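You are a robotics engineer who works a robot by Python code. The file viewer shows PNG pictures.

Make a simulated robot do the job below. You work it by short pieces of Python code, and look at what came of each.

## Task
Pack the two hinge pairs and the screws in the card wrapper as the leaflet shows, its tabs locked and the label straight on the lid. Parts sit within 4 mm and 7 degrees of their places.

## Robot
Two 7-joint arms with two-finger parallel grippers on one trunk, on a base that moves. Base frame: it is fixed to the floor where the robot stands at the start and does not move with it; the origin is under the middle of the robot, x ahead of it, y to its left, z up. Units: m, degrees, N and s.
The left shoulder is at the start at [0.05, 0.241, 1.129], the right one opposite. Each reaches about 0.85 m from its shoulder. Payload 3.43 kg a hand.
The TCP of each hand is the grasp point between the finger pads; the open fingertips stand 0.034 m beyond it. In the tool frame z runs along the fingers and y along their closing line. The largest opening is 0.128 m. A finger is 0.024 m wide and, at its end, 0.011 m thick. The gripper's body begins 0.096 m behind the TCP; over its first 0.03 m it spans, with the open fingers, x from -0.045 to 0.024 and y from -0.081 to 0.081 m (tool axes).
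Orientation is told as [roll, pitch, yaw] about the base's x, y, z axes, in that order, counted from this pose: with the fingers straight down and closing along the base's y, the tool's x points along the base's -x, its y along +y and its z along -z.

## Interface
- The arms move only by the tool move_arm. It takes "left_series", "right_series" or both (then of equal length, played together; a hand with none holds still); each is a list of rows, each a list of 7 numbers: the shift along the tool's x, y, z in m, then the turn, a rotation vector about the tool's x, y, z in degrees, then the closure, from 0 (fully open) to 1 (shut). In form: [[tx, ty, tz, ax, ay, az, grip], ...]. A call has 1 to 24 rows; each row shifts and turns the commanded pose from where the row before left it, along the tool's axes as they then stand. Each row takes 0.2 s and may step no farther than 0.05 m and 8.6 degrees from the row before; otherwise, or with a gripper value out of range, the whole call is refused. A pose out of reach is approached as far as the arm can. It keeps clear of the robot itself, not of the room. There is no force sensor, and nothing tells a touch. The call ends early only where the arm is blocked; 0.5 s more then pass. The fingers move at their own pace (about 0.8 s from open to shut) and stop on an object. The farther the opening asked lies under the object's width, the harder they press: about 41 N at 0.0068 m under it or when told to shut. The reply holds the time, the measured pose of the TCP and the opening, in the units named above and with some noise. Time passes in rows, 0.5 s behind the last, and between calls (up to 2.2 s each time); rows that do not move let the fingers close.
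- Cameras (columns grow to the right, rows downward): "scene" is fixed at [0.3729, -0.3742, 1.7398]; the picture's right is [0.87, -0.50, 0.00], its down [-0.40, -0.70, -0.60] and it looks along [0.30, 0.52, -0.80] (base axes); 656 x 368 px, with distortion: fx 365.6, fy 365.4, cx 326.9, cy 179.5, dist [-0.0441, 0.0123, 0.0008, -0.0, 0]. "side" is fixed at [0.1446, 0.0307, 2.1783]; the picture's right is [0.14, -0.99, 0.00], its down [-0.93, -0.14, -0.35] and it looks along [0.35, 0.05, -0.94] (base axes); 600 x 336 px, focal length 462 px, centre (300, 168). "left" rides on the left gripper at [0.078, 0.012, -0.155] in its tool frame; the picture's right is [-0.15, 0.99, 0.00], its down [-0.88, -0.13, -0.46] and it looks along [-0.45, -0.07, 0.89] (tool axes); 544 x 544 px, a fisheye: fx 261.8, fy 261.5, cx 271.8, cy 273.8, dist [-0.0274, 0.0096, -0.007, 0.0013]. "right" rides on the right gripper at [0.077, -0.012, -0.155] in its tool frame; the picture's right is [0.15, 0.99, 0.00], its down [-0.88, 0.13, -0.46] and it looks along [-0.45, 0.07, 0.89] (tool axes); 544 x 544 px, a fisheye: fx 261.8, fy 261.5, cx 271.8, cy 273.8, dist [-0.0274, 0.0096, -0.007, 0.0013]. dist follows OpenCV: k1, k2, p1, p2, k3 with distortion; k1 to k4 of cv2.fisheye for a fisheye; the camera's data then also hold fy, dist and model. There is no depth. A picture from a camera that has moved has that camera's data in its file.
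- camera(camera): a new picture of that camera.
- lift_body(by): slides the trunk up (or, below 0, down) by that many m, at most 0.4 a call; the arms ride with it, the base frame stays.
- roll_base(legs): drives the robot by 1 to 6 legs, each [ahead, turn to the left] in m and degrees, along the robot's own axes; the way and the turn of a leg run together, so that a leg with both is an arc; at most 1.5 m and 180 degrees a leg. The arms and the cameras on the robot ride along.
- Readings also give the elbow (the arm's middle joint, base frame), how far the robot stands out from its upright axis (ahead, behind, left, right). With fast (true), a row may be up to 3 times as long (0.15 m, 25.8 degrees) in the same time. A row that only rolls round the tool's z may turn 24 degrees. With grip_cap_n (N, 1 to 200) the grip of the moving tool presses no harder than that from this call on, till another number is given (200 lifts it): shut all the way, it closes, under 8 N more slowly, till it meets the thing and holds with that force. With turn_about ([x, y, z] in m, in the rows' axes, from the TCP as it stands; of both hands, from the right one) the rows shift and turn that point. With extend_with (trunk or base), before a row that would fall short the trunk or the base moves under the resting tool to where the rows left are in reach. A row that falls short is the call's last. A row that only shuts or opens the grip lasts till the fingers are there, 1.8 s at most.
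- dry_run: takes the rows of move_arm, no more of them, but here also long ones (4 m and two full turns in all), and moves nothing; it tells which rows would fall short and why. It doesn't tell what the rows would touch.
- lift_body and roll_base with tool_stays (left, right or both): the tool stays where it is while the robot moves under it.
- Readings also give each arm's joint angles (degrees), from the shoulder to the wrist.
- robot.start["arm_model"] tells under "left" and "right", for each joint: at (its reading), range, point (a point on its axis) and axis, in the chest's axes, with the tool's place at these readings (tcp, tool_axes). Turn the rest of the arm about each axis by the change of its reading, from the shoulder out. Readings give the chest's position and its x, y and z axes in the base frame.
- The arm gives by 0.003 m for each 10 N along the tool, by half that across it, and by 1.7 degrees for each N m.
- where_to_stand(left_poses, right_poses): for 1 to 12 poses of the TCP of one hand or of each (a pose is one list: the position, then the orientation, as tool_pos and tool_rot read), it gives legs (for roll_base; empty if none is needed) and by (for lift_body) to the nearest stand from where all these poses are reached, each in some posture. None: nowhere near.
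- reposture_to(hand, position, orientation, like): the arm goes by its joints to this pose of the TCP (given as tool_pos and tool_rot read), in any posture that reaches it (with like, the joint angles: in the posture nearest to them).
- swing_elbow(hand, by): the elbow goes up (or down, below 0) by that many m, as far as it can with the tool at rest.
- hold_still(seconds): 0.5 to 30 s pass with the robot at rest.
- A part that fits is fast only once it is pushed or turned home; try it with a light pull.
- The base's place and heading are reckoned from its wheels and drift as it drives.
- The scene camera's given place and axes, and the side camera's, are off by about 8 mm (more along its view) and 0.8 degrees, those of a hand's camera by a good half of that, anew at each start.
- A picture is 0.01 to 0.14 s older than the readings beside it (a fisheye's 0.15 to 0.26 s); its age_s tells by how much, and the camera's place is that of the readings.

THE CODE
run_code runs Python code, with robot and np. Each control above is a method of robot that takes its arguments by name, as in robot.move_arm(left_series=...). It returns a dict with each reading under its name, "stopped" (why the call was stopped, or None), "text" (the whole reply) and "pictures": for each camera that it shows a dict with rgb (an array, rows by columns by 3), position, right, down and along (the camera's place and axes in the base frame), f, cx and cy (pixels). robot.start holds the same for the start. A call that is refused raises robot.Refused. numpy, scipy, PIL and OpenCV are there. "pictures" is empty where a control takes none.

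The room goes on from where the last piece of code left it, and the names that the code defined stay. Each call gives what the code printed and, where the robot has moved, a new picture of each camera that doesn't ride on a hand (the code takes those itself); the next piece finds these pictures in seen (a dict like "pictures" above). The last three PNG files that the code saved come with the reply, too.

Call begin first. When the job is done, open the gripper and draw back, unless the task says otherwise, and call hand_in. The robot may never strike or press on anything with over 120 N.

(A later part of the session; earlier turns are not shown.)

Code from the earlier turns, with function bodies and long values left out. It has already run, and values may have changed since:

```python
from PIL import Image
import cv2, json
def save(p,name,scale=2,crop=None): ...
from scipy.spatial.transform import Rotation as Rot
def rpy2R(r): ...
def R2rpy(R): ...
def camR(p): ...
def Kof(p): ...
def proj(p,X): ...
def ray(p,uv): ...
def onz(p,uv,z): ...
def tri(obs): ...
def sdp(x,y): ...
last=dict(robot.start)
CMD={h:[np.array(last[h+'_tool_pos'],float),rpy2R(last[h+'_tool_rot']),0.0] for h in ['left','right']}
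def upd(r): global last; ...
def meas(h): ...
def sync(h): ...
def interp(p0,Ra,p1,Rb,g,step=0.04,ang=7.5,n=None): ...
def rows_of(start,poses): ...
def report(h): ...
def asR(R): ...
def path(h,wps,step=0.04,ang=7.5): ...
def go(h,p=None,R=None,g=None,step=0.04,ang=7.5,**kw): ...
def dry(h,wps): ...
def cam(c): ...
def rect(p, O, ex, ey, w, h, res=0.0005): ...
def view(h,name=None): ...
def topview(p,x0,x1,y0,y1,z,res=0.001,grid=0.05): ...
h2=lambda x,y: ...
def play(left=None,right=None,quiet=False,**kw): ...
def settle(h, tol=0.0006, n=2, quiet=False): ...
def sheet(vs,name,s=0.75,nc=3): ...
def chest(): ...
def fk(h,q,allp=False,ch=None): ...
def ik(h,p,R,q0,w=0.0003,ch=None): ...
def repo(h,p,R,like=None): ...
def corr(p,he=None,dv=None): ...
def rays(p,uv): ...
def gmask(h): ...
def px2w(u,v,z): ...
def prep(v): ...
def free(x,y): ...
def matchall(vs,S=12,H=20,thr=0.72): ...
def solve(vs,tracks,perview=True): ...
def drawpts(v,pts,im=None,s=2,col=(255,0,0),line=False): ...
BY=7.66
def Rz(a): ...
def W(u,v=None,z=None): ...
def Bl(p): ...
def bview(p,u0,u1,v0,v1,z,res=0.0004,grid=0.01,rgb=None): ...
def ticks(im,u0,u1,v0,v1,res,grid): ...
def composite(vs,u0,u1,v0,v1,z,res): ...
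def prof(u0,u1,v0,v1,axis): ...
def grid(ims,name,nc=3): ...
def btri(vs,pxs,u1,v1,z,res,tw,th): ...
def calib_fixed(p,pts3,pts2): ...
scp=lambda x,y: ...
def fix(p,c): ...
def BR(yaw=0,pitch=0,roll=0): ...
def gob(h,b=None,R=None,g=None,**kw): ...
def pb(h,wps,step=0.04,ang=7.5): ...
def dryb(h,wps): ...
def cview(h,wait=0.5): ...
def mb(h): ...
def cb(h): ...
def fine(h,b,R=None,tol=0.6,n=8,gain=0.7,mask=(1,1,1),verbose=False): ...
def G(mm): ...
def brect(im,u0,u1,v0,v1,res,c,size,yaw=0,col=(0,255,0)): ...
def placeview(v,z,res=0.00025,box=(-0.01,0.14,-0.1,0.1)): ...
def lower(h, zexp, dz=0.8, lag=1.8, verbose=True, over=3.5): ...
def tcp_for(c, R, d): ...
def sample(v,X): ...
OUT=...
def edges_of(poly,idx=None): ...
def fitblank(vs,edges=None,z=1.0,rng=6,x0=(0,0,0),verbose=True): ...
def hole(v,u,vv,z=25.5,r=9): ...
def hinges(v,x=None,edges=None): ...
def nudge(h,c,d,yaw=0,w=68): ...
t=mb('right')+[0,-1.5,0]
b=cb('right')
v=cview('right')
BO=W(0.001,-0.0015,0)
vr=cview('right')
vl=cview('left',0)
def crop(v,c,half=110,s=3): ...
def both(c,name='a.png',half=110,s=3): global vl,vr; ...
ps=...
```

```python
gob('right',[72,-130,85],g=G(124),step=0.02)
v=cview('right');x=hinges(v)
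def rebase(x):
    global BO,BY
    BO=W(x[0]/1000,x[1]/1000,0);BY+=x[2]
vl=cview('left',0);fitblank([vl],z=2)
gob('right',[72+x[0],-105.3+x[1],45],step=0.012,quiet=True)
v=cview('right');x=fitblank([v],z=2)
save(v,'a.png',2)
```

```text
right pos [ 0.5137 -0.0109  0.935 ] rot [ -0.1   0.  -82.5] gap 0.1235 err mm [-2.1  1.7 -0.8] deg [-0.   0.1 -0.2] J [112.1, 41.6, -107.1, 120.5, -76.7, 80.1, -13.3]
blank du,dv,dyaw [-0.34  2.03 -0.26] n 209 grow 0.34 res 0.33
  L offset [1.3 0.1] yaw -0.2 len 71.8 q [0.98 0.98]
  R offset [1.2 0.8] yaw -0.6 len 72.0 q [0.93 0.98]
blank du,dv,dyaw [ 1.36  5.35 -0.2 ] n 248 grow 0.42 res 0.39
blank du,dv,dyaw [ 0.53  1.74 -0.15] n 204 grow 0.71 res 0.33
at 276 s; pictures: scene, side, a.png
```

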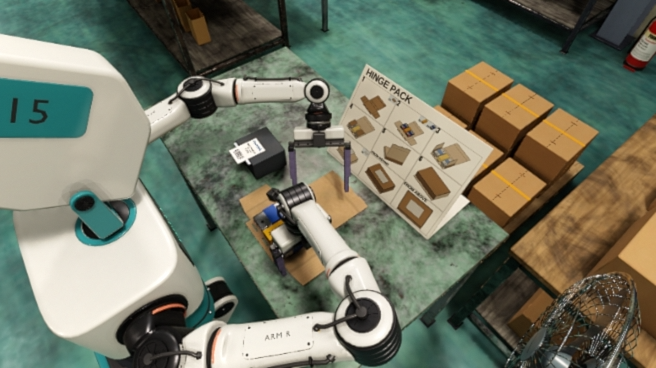

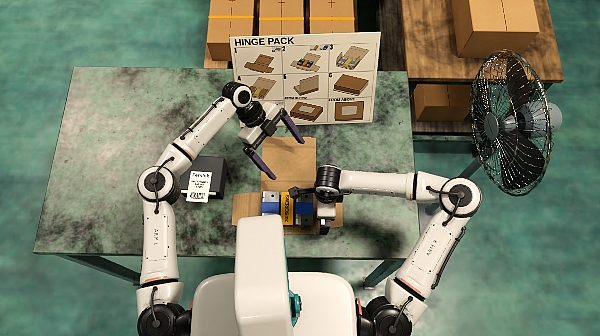

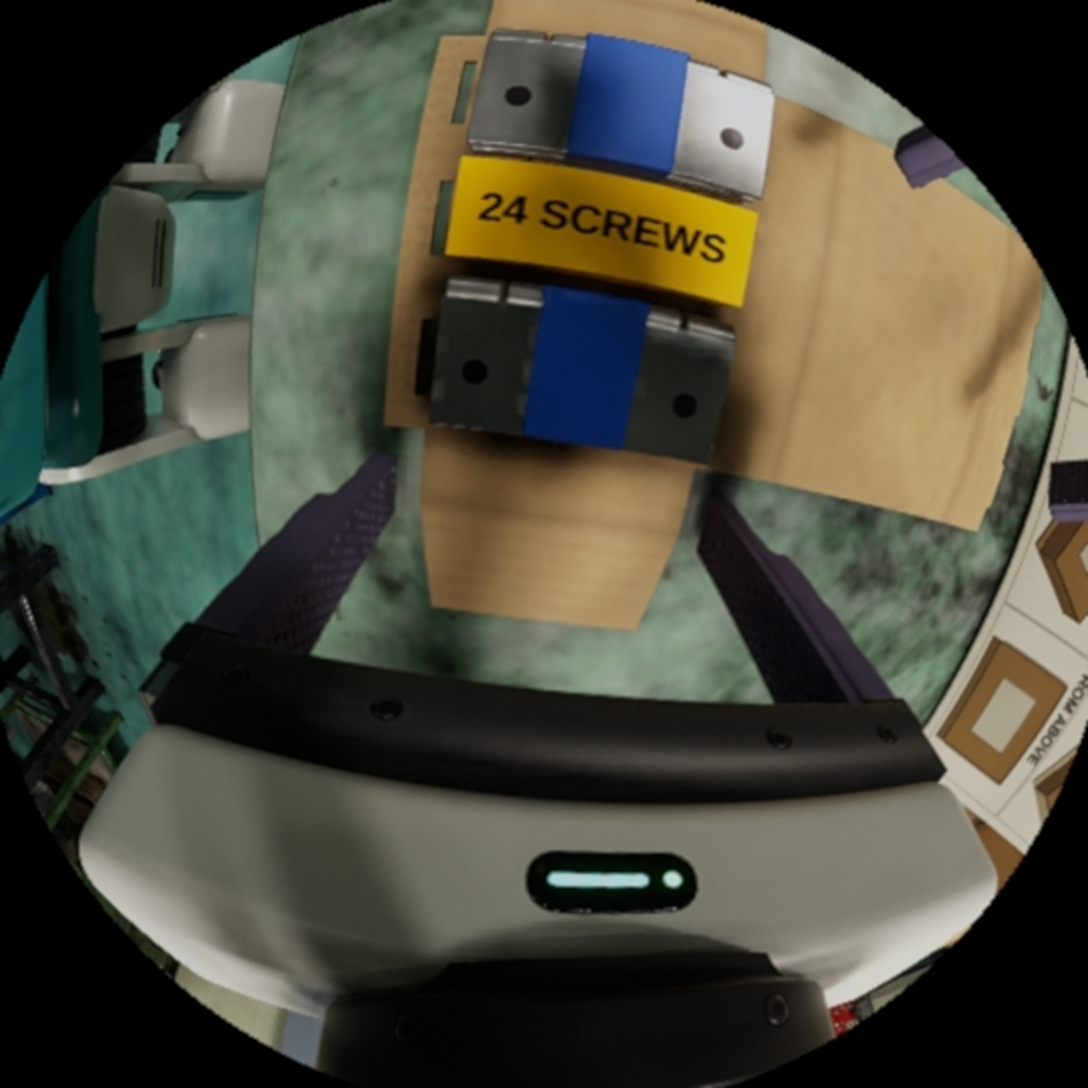

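```python
rebase([0.3,1.9,-0.2])
gob('left',[255,20,110],BR(-135,-35),g=G(128))
gob('right',[72,-105.3,37],BR(-90),step=0.003,quiet=True);fine('right',[72,-105.3,37],tol=0.7,n=5)
lower('right',33.3,dz=0.8,lag=1.2,over=2.2)
b=cb('right');b[2]=mb('right')[2]-0.5;gob('right',b,quiet=True)
go('right',g=G(90),grip_cap_n=10);go('right');print(mb('right'))
both([72,-110,5],'a.png')
```

```text
NOTE ['left hand out of reach, approached as far as the arm can: row 2 (row 2: the arm is stretched; short by 0.014 m and 3.0 degrees)']
STOPPED None
left pos [0.665  0.1576 0.9565] rot [  -0.1  -35.1 -124.2] gap 0.1279 err mm [-12.4  -3.9  -4.3] deg [-0.   0.1  3.3] J [92.1, -7.0, -90.5, 14.8, 124.6, -103.8, -106.8]
right at [  71.6 -105.8   36.7] cmd [  72.2 -106.2   37.7] rot err [ 0.  -0.1 -0. ] iters 1
[  72.2 -106.2   36.9] [  71.7 -105.7   36.7]
[  72.2 -106.2   36.1] [  71.7 -105.5   35.8]
[  72.2 -106.2   35.3] [  71.5 -105.4   35.7]
[  72.2 -106.2   34.5] [  72.5 -105.4   34. ]
[  72.2 -106.2   33.7] [  71.3 -104.8   33. ]
[  72.2 -106.2   32.9] [  71.4 -104.8   33. ]
[  72.2 -106.2   32.1] [  71.7 -104.9   33. ]
[  72.2 -106.2   31.3] [  71.7 -104.9   33. ]
right pos [0.5118 0.0129 0.8846] rot [  0.    0.  -82.4] gap 0.1091 err mm [-0.7  0.2  1.3] deg [0.  0.  0.1] J [107.2, 35.8, -111.1, 119.0, -82.8, 74.0, -9.0]
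right pos [0.5118 0.0129 0.8846] rot [  0.    0.  -82.4] gap 0.1088 err mm [-0.7  0.2  1.3] deg [0.  0.  0.1] J [107.2, 35.8, -111.1, 119.0, -82.8, 74.0, -9.0]
[  71.5271 -105.8523   33.8079]
at 286 s; pictures: scene, side, a.png
```

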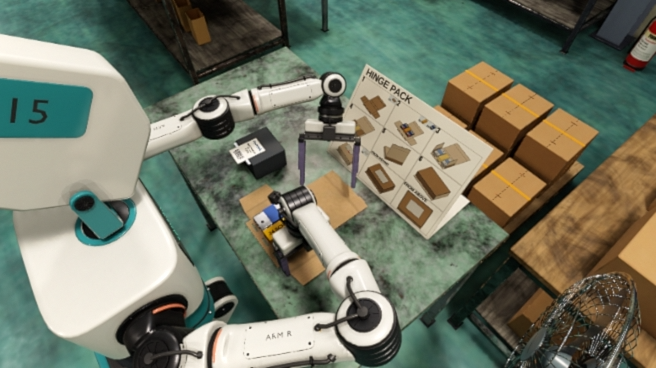

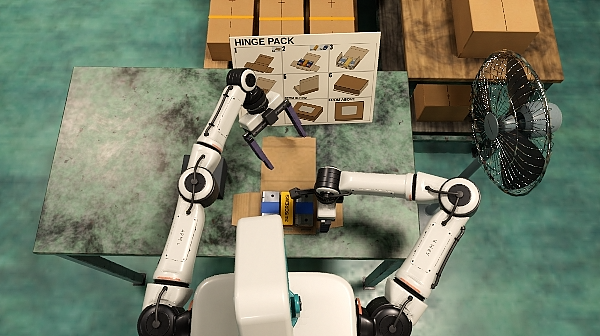

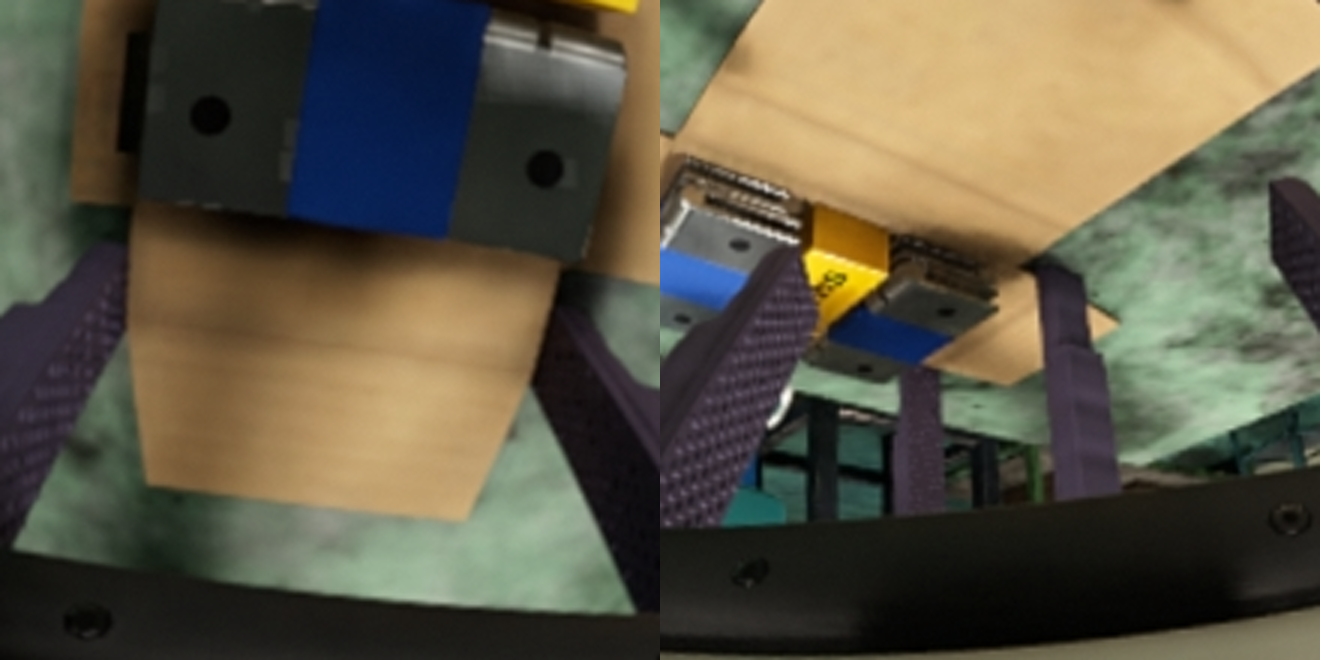

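```python
def rotU(a): return Rot.from_rotvec(Rz(BY)[:,0]*np.radians(a)).as_matrix()
def rotV(a): return Rot.from_rotvec(Rz(BY)[:,1]*np.radians(a)).as_matrix()
def wallpose(P0,R0_,side,th,lean):
    # P0,R0_: TCP pose at the pinch; the pinch point goes round the crease by th, the hand leans by lean
    C=W(0.072,side*0.0833,0.0003);pin=P0+R0_[:,2]*0.0328
    pin2=C+rotU(side*th)@(pin-C);R=rotU(side*lean)@R0_
    return pin2-R[:,2]*0.0328,R
PR0=(CMD['right'][0]+[0,0,0.0007],CMD['right'][1].copy())
play(right=[wallpose(*PR0,-1,t,t)+(G(90),) for t in(3,6,9,12,15,18)])
both([72,-110,5],'a.png')
```

```text
right pos [0.5112 0.024  0.8894] rot [ -0.1 -18.  -82.3] gap 0.1088 err mm [ 0.2  0.1 -0.1] deg [-0.   0.1  0.2] J [108.7, 18.5, -112.8, 110.2, -78.9, 86.7, -2.5]
at 288 s; pictures: scene, side, a.png
```

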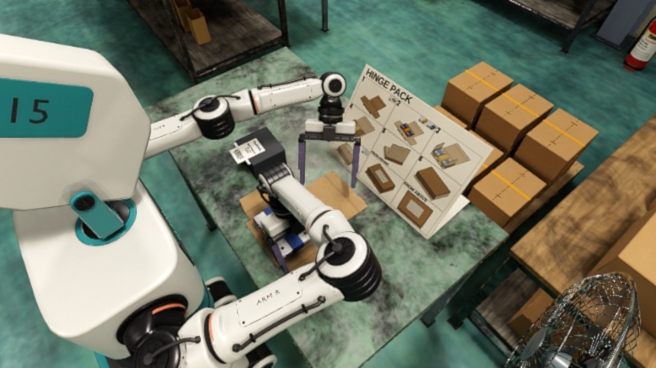

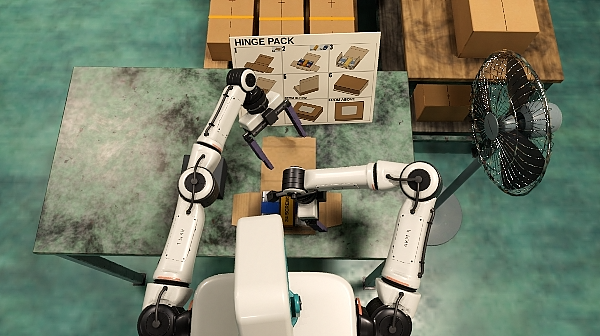

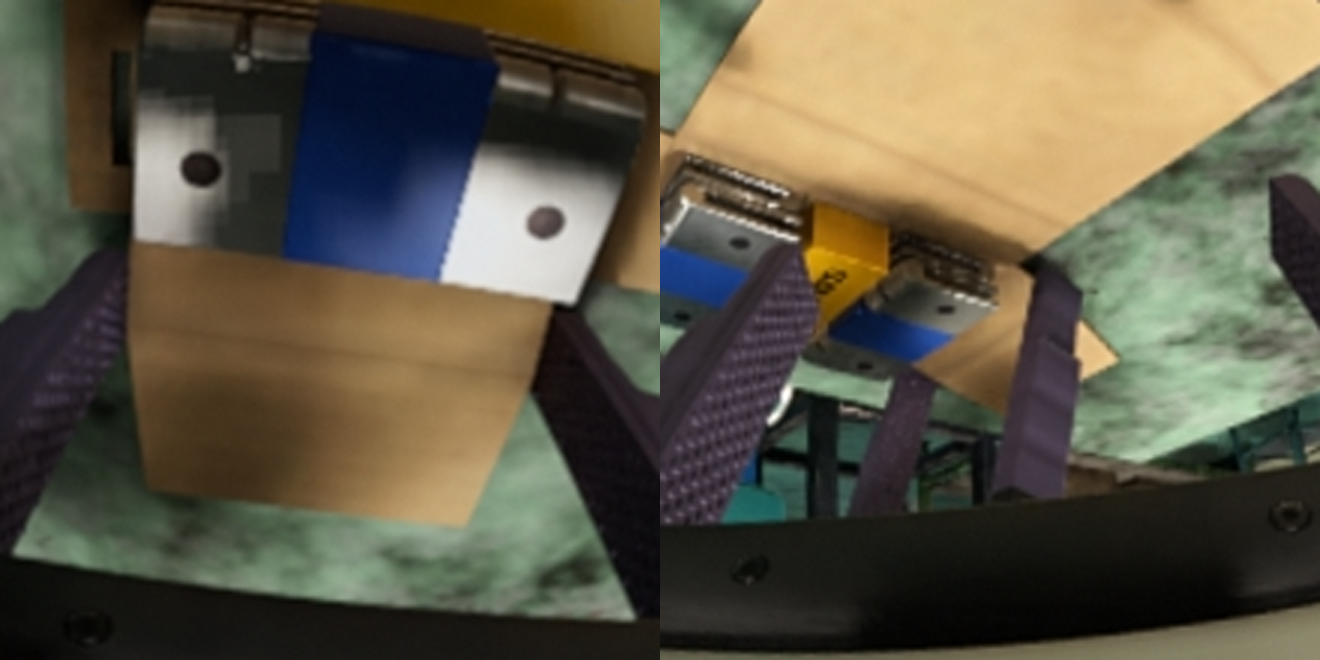

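```python
play(right=[wallpose(*PR0,-1,t,min(t,36))+(G(90),) for t in(22,26,30,33,36)])
play(right=[wallpose(*PR0,-1,t,min(t,36))+(G(90),) for t in(42,48,54,60)])
both([72,-100,25],'a.png')
```

```text
right pos [0.5095 0.037  0.8901] rot [ -0.2 -36.4 -82.6] gap 0.1088 err mm [ 0.1  0.8 -1.1] deg [-0.4  0.1 -0.2] J [107.1, 1.6, -116.6, 97.2, -74.7, 99.5, -0.5]
right pos [0.5077 0.0453 0.8966] rot [  0.  -35.9 -82.6] gap 0.1091 err mm [-0.8  2.1 -0.9] deg [ 0.1  0.  -0.1] J [107.5, 1.0, -115.6, 96.4, -74.1, 99.9, -0.7]
at 291 s; pictures: scene, side, a.png
```

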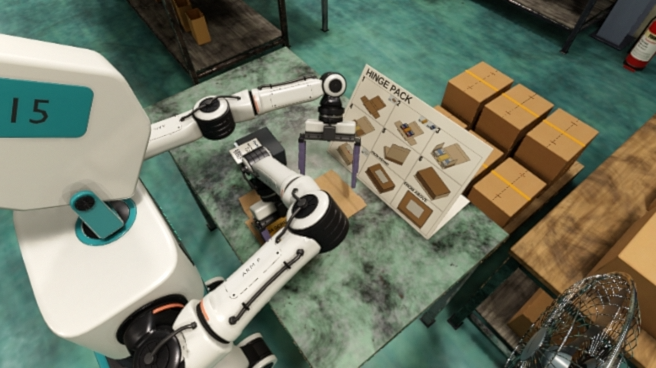

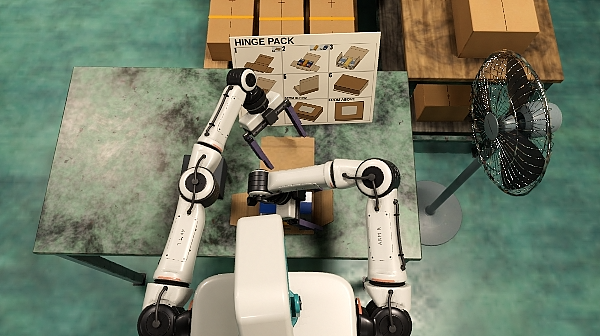

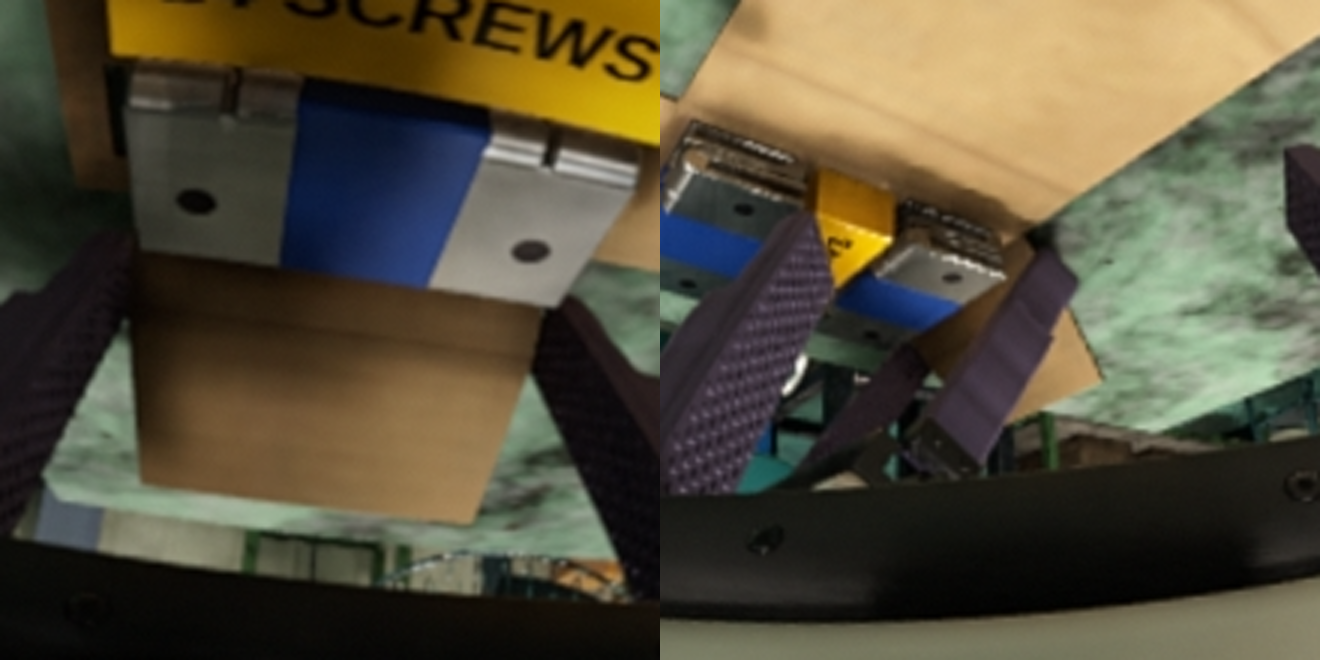

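```python
def model(a):
    # a: dict of fold angles; returns polylines in mm (blank frame)
    z0=a.get('z0',1.0);P=[]
    P.append(np.array([(0,-83.3,z0),(129.5,-83.3,z0),(129.5,83.3,z0),(0,83.3,z0),(0,-83.3,z0)]))
    for c in(-55,0,55): P.append(np.array([(11.5,c-15,z0+1),(16.5,c-15,z0+1),(16.5,c+15,z0+1),(11.5,c+15,z0+1),(11.5,c-15,z0+1)]))
    for s,k in((1,'L'),(-1,'R')):
        t1=np.radians(a.get('w'+k,0));t2=t1+np.radians(a.get('f'+k,0))
        v1,z1=83.3+30.7*np.cos(t1),z0+30.7*np.sin(t1);v2,z2=v1+49.5*np.cos(t2),z1+49.5*np.sin(t2)
        P.append(np.array([(17,s*83.3,z0),(17,s*v1,z1),(25,s*v2,z2),(119,s*v2,z2),(127,s*v1,z1),(127,s*83.3,z0)]));P.append(np.array([(17,s*v1,z1),(127,s*v1,z1)]))
    t1=np.radians(a.get('b',0));t2=t1+np.radians(a.get('l',0));t3=t2+np.radians(a.get('f',0))
    q1=np.array([129.5,z0])+34*np.array([np.cos(t1),np.sin(t1)]);q2=q1+115.2*np.array([np.cos(t2),np.sin(t2)]);d3=np.array([np.cos(t3),np.sin(t3)]);q3=q2+31.3*d3;q4=q2+34.3*d3
    pt=lambda q,v:(q[0],v,q[1])
    L=[(129.5,-83.3,z0),pt(q1,-83.3),pt(q2,-83.3),pt(q3,-83.3)]
    for c in(-55,0,55): L+=[pt(q3,c-14),pt(q4,c-12),pt(q4,c+12),pt(q3,c+14)]
    L+=[pt(q3,83.3),pt(q2,83.3),pt(q1,83.3),(129.5,83.3,z0)];P.append(np.array(L))
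    P.append(np.array([pt(q1,-83.3),pt(q1,83.3)]));P.append(np.array([pt(q2,-83.3),pt(q2,83.3)]))
    M=Rz(a.get('yaw',0));return [p@M.T+[a.get('du',0),a.get('dv',0),0] for p in P]
def dense(p,n=8): return np.vstack([np.linspace(p[i],p[i+1],n) for i in range(len(p)-1)])
CROP={}
def crop(v,c,half=110,s=3,a=None,key=None):
    u,w=proj(v,W(np.array(c)/1000))[0];u=int(np.clip(u,half,v['rgb'].shape[1]-half));w=int(np.clip(w,half,v['rgb'].shape[0]-half))
    im=cv2.resize(v['rgb'][w-half:w+half,u-half:u+half],None,fx=s,fy=s,interpolation=cv2.INTER_CUBIC)
    CROP[key or v.get('hand','x')]=(v,u-half,w-half,s,2*half*s)
    if a is not None:
        for p in model(a):
            uv=(proj(v,W(dense(p)/1000))-[u-half,w-half]+0.5)*s-0.5
            cv2.polylines(im,[np.round(uv*16).astype(np.int32)],False,(0,255,255),1,cv2.LINE_AA,4)
    return im
def pk(key,x,y):
    v,u0,w0,s,n=CROP[key];return v,np.array([u0+(x%n+0.5)/s-0.5,w0+(y%n+0.5)/s-0.5])
def tri2(*a):
    X,e=tri([pk(*b) for b in a]);return np.round(Bl(X)*1000,1),np.abs(e).max()
def onu(key,x,y,u=None,v=None,z=None):
    vw,uv=pk(key,x,y);d=ray(vw,uv)@Rz(BY);c=Bl(vw['position'])*1000;i,val=(0,u) if u is not None else (1,v) if v is not None else (2,z)
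    return np.round(c+d*(val-c[i])/d[i],1)
def show(c,a=None,name='a.png',half=110,s=3): grid([crop(vr,c,half,s,a),crop(vl,c,half,s,a)],name,2)
def both(c,name='a.png',half=110,s=3,a=None):
    global vl,vr
    vr=cview('right');vl=cview('left',0);show(c,a,name,half,s)
show([72,-100,25],dict(wR=45))
print(tri2(('right',473,522),('left',1100,378)),onu('right',473,522,u=119),onu('right',141,482,u=25))
```

```text
(array([ 118.5, -125.8,   63.1]), np.float64(1.4)) [ 119.  -128.4   63.5] [  25.  -131.    62.3]
at 291 s; pictures: a.png
```

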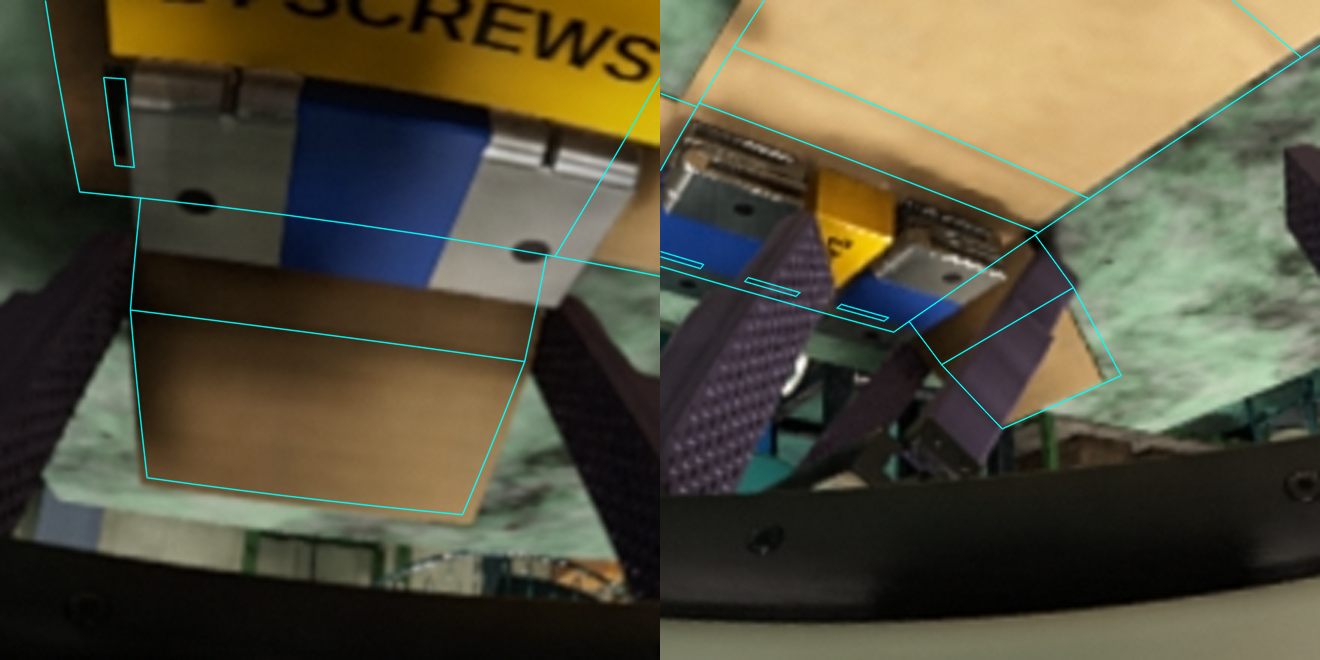

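```python
go('right',g=G(124));go('right',quiet=True)
both([72,-100,25],a=dict(wR=40,dv=2))
```

```text
right pos [0.5068 0.0422 0.897 ] rot [  0.  -36.  -82.7] gap 0.1237 err mm [-1.7 -1.  -0.5] deg [-0.   0.  -0.2] J [108.5, 0.6, -116.3, 96.5, -73.2, 99.2, -0.9]
at 293 s; pictures: scene, side, a.png
```

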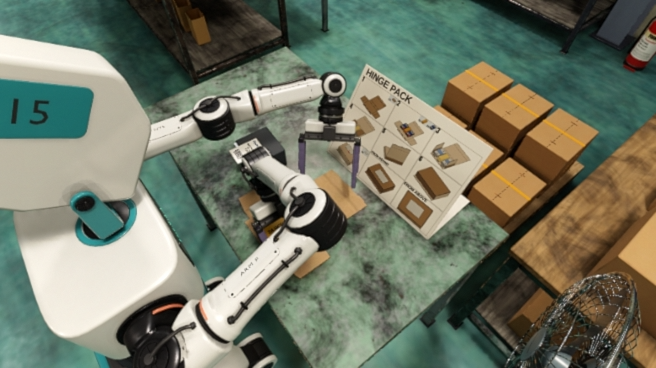

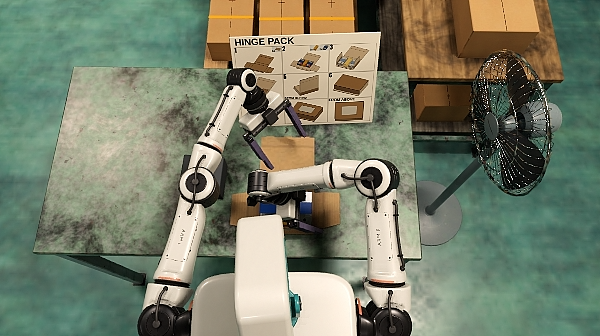

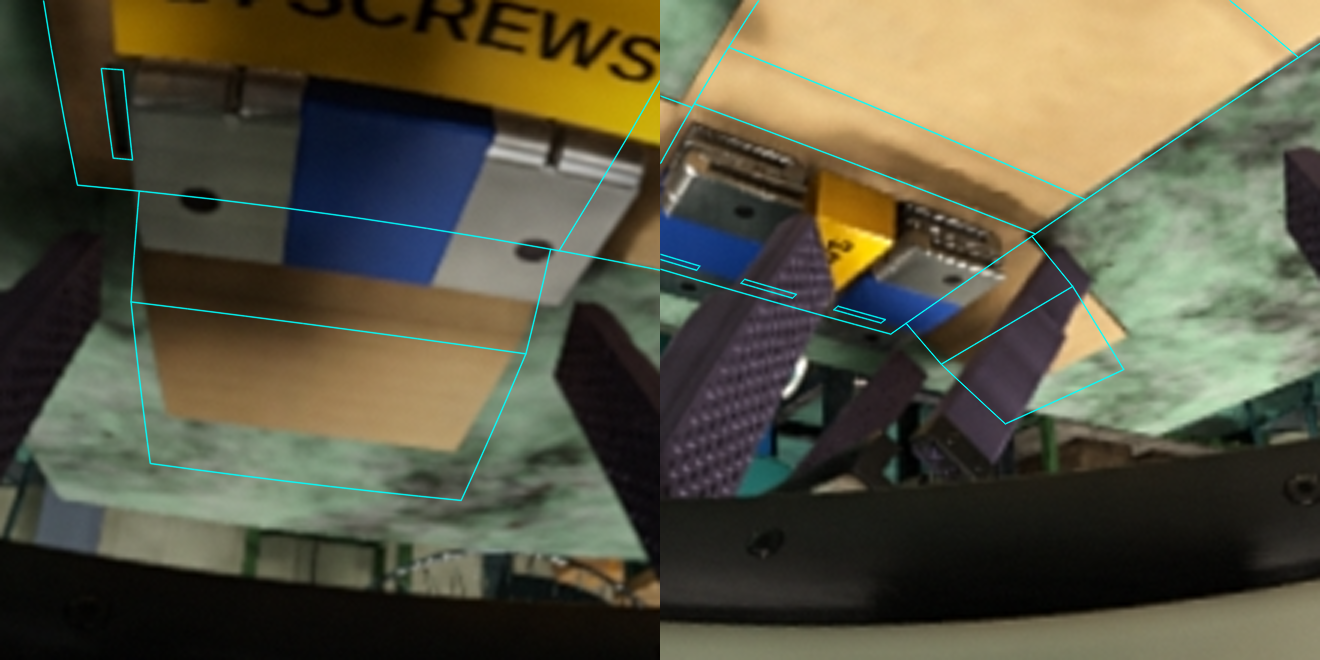

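```python
print(tri2(('right',457,451),('left',1126,335)),onu('right',457,451,u=119),onu('right',168,415,u=25))
p,R,g=CMD['right']
play(right=path('right',[(p-R[:,2]*0.05,R),(W(0.072,-0.11,0.115),BR(-90))],step=0.02))
upd(robot.hold_still(seconds=5))
both([72,-100,25],a=dict(wR=24,dv=2))
x=hinges(vr,edges=edges_of(OUT,[0,6,8,9,10,11,12,13,14,15]))
```

```text
(array([ 119.2, -148.2,   33.5]), np.float64(0.8)) [ 119.  -148.2   34.3] [  25.  -164.1   27.5]
right pos [0.513  0.0102 0.9665] rot [  0.3   0.2 -82.5] gap 0.1237 err mm [0.2 1.4 0.7] deg [ 0.2 -0.3  0. ] J [116.1, 37.6, -105.4, 117.7, -71.4, 81.4, -12.3]
blank du,dv,dyaw [-1.03  4.5  -0.01] n 189 grow 0.53 res 0.17
  L offset [ 1.3 -0.2] yaw 0.0 len 72.2 q [0.99 0.98]
  R offset [1.2 1.2] yaw 0.6 len 72.4 q [0.78 0.98]
at 300 s; pictures: scene, side, a.png
```

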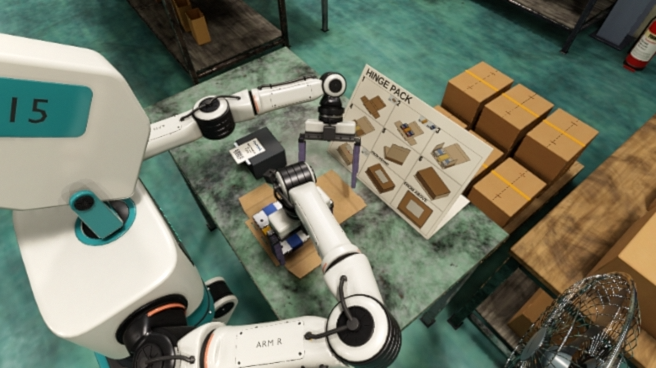

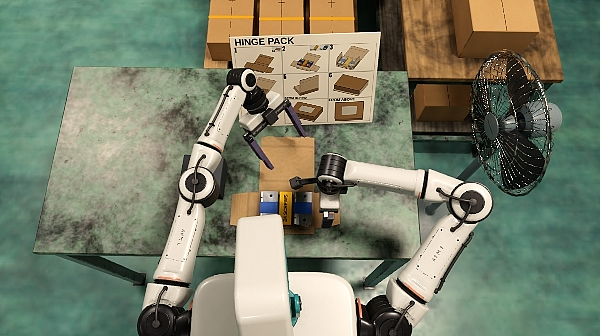

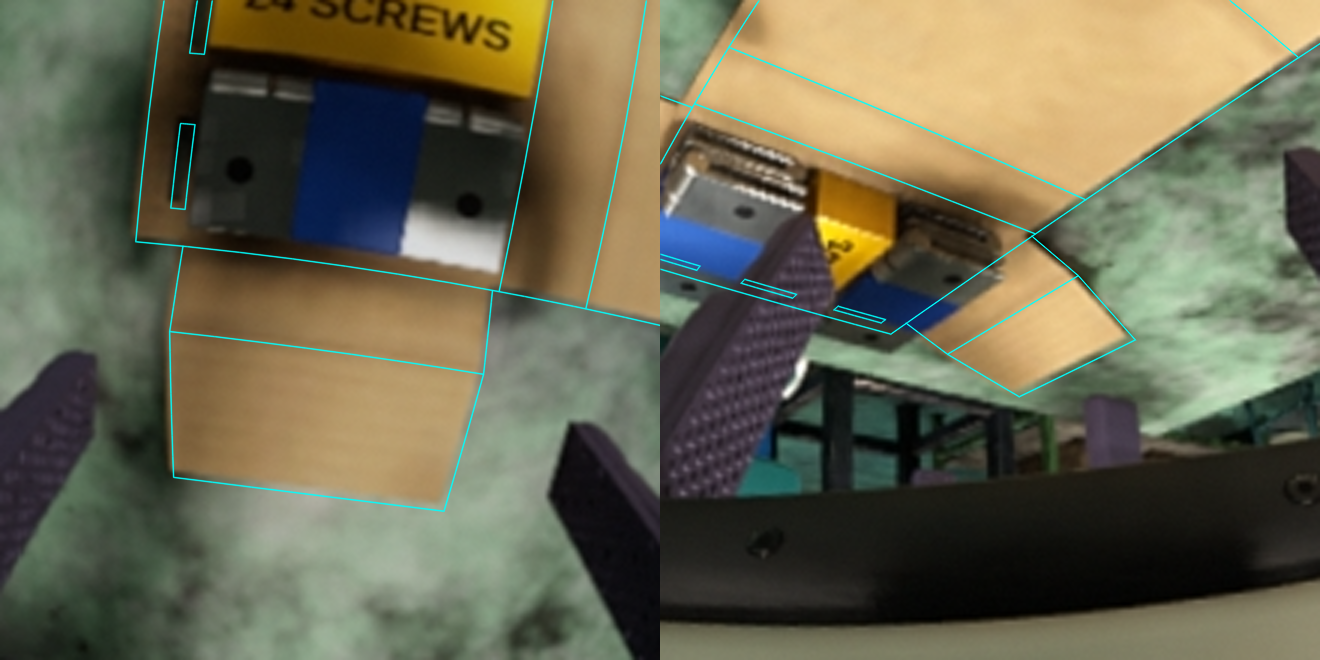

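```python
rebase([-0.5,4.3,0])
play(right=pb('right',[([90,-250,150],BR(-90))]),left=pb('left',[([190,80,120],BR(-110,-15)),([72,105.3,85],BR(-90),G(124))]))
repo('left',W(0.072,0.1053,0.075),BR(-90))
gob('left',[72,105.3,48],step=0.01,quiet=True)
EL=edges_of(OUT,[0,6,8,9,10,11,12,13,14,15])
v=cview('left');x=fitblank([v],z=2,edges=EL)
Image.fromarray(crop(v,[72,100,0],170,3,{})).save('a.png');print(mb('left'))
```

```text
left pos [0.4863 0.2297 0.9364] rot [  0.4  -0.1 -82.6] gap 0.124 err mm [2.5 3.2 0.6] deg [-0.  -0.4 -0.1] J [115.2, 28.8, -109.6, 114.0, 107.5, -75.2, -12.5]
right pos [ 0.5488 -0.1207  0.9993] rot [  0.2   0.  -82.5] gap 0.1237 err mm [ 1.   2.7 -1.5] deg [ 0.  -0.2  0. ] J [121.0, 59.8, -106.1, 116.5, -71.6, 93.0, -33.3]
left pos [0.4842 0.2263 0.9266] rot [  0.   -0.1 -82.7] gap 0.124 err mm [ 0.4 -0.2  0.8] deg [-0.1 -0.  -0.2] J [114.9, 27.8, -111.4, 114.2, 107.0, -73.2, -12.1]
blank du,dv,dyaw [-0.24  1.58  0.18] n 123 grow -0.03 res 0.11
[ 70.5696 105.1594  47.9079]
at 305 s; pictures: scene, side, a.png
```

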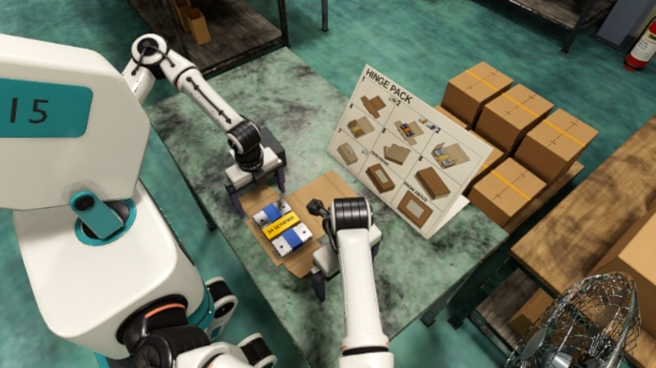

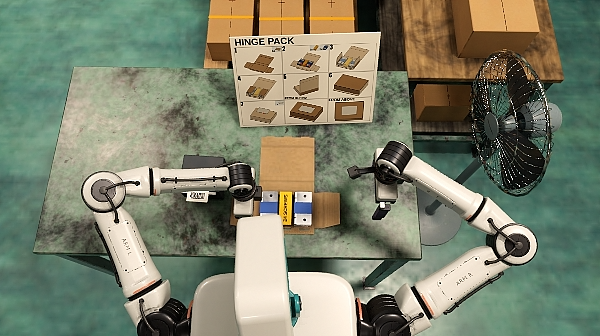

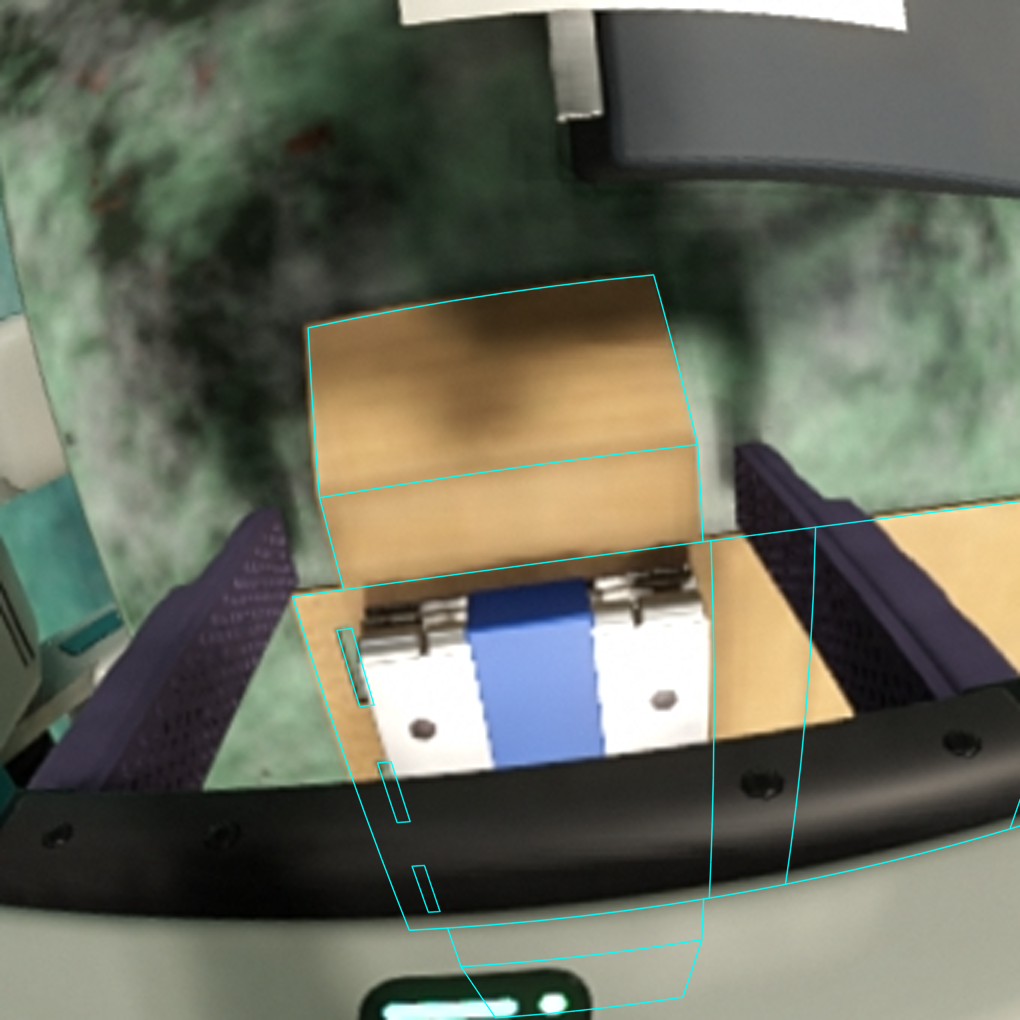

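```python
gob('left',[72,106,37],step=0.003,quiet=True);fine('left',[72,106,37],tol=0.7,n=5)
lower('left',33.3,dz=0.8,lag=1.2,over=2.2)
b=cb('left');b[2]=mb('left')[2]-0.7;gob('left',b,quiet=True)
go('left',g=G(90),grip_cap_n=10,quiet=True);go('left');print(mb('left'))
if 0.106<last['left_finger_gap']<0.112:
    PL0=(CMD['left'][0]+[0,0,0.0007],CMD['left'][1].copy())
    play(left=[wallpose(*PL0,1,t,t)+(G(90),) for t in(3,6,9,12,15,18,22,26,30,33,36,39)])
    v=cview('left');Image.fromarray(crop(v,[72,100,0],170,3,dict(wL=39,wR=24))).save('a.png')
```

```text
left at [ 71.3 104.7  36.5] cmd [ 71.5 105.6  36.9] rot err [0.1 0.  0.2] iters 5
[ 71.5 105.6  36.1] [ 70.8 104.6  36.5]
[ 71.5 105.6  35.3] [ 71.6 105.1  36.6]
[ 71.5 105.6  34.5] [ 69.3 105.5  34.7]
[ 71.5 105.6  33.7] [ 69.3 105.5  34.7]
[ 71.5 105.6  32.9] [ 70.1 105.5  33.7]
[ 71.5 105.6  32.1] [ 70.1 105.5  33.7]
left pos [0.4836 0.2271 0.8834] rot [  0.1  -0.1 -82.7] gap 0.1089 err mm [ 0.3  0.4 -0.4] deg [-0.1 -0.1 -0.2] J [110.3, 27.1, -114.2, 114.8, 100.9, -69.5, -9.9]
[ 71.8762 105.8959  32.6079]
left pos [0.4864 0.2017 0.8892] rot [ -0.3  39.2 -82.6] gap 0.1089 err mm [-0.2  0.7 -1.9] deg [0.2 0.3 0.1] J [109.9, -9.7, -120.9, 88.5, 110.7, -97.6, -5.1]
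at 317 s; pictures: scene, side, a.png
```

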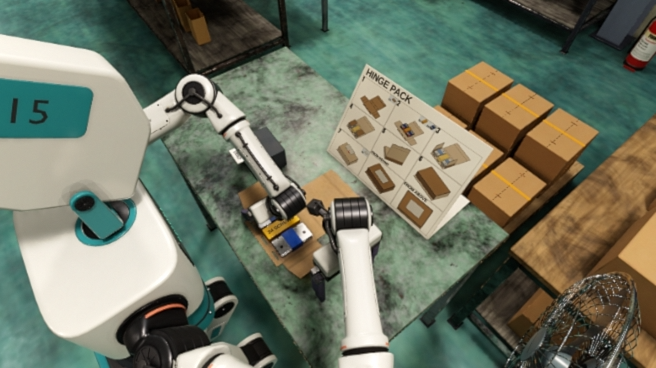

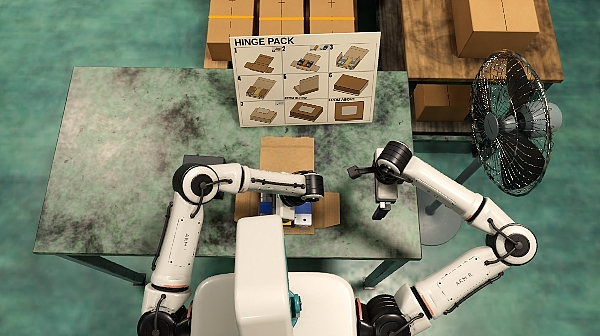

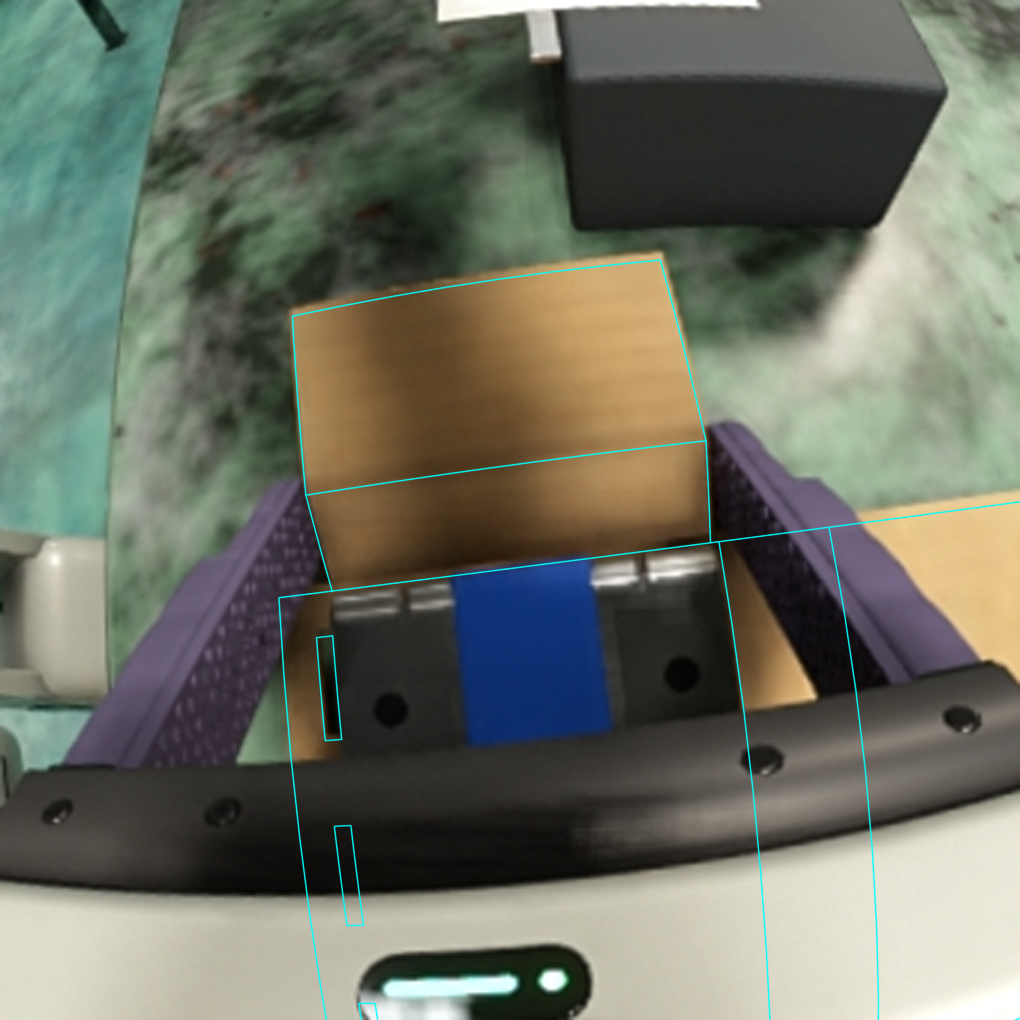

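```python
play(left=[wallpose(*PL0,1,t,39)+(G(90),) for t in(44,49,54,59,64,68)])
v=cview('left');i1=crop(v,[72,100,0],130,3,dict(wL=60,wR=24),key='l1')
go('left',g=G(124),quiet=True);go('left',quiet=True)
p,R,g=CMD['left']
play(left=path('left',[(p-R[:,2]*0.05,R),(W(0.072,0.03,0.13),BR(-90))],step=0.02))
vl=cview('left');x=hinges(vl,edges=edges_of(OUT,[0,6,8,14,15]))
grid([i1,crop(vl,[72,80,0],130,3,dict(wL=30,wR=24,du=x[0],dv=x[1],yaw=x[2]))],'a.png',2)
```

```text
left pos [0.4887 0.1935 0.8964] rot [ -0.2  39.  -82.6] gap 0.109 err mm [ 0.9  1.6 -1.1] deg [-0.   0.2  0.1] J [110.1, -10.6, -119.9, 87.0, 111.2, -98.5, -5.4]
left pos [0.4916 0.1524 0.9806] rot [  0.3   0.  -82.6] gap 0.124 err mm [-2.   0.5 -0.2] deg [ 0.  -0.3 -0.1] J [115.8, 15.8, -101.4, 103.7, 113.1, -80.7, -8.1]
blank du,dv,dyaw [ 1.44 -1.9  -0.04] n 149 grow 0.88 res 0.1
  L offset [0.7 0.2] yaw 0.3 len 73.0 q [0.9  0.96]
  R offset [0.6 0. ] yaw -0.6 len 72.4 q [0.95 0.98]
at 323 s; pictures: scene, side, a.png
```

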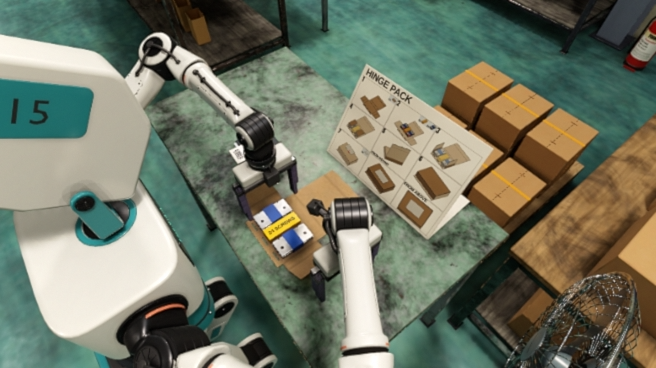

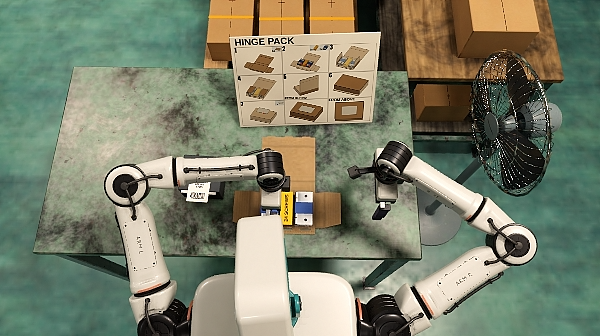

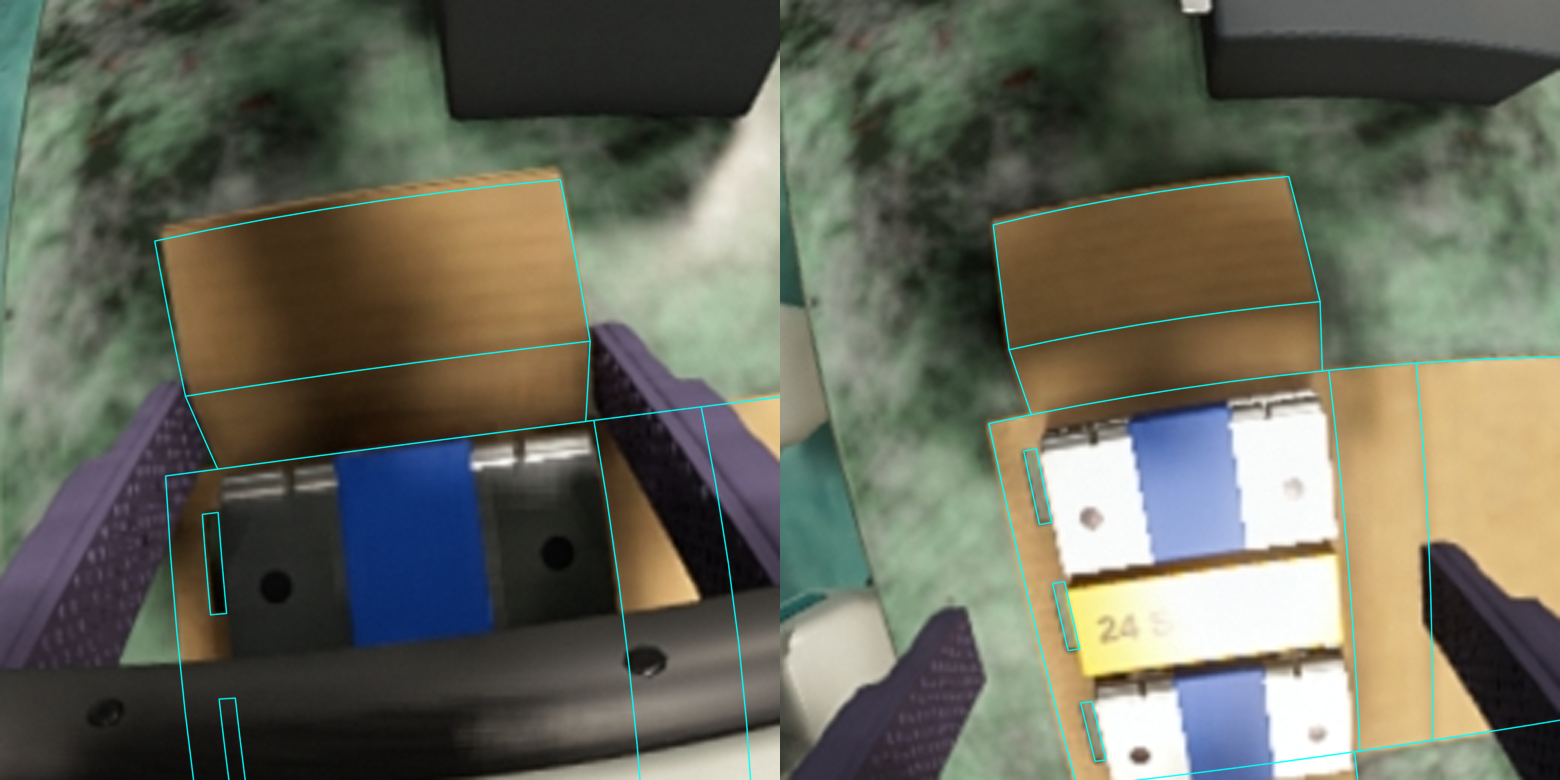

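```python
rebase([0.6,-2.4,0])
def edgepose(side,v,z,lean,u=68):
    R=rotU(-side*lean)@BR(-90)
    return W(u/1000,side*v/1000,z/1000)-R@np.array([-side*0.012,0,0.034]),R
def edgemeas(h):
    s=1 if h=='left' else -1;p,R=meas(h);return np.round(Bl(p+R@np.array([-s*0.012,0,0.034]))*1000,1)
gp=G(18)
wl=[edgepose(1,140,100,0)+(gp,),edgepose(1,185,85,30),edgepose(1,162,45,30)]
wr=[edgepose(-1,185,85,30)+(gp,),edgepose(-1,164,45,30)]
dry('left',wl+[edgepose(1,148,22,30),edgepose(1,80,25,30)]);dry('right',wr+[edgepose(-1,151,18,30),edgepose(-1,80,25,30)])
play(left=path('left',wl,0.02),right=path('right',wr,0.02))
vr=cview('right');vl=cview('left',0);A=dict(wL=29,wR=24)
grid([crop(vr,[72,-130,20],150,2,A),crop(vl,[72,150,20],150,2,A)],'a.png',2)
```

```text
every row is in reach
every row is in reach
NOTE ['stopped in row 13 (left hand): the arm was blocked; the commanded pose is now the measured one']
STOPPED stopped in row 13 (left hand): the arm was blocked; the commanded pose is now the measured one
left pos [0.4757 0.3233 0.957 ] rot [  4.7 -30.9 -83.8] gap 0.0899 err mm [ 5.9 16.2 37.8] deg [-0.4 -4.1  1.1] J [106.1, 70.6, -102.0, 121.9, 114.5, -64.2, -45.1]
right pos [ 0.5186 -0.0672  0.9212] rot [  0.   30.  -82.5] gap 0.0699 err mm [-0.7  3.3  2. ] deg [ 0. -0.  0.] J [104.7, 74.6, -106.9, 123.1, -66.8, 63.5, -46.4]
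at 329 s; pictures: scene, side, a.png
```

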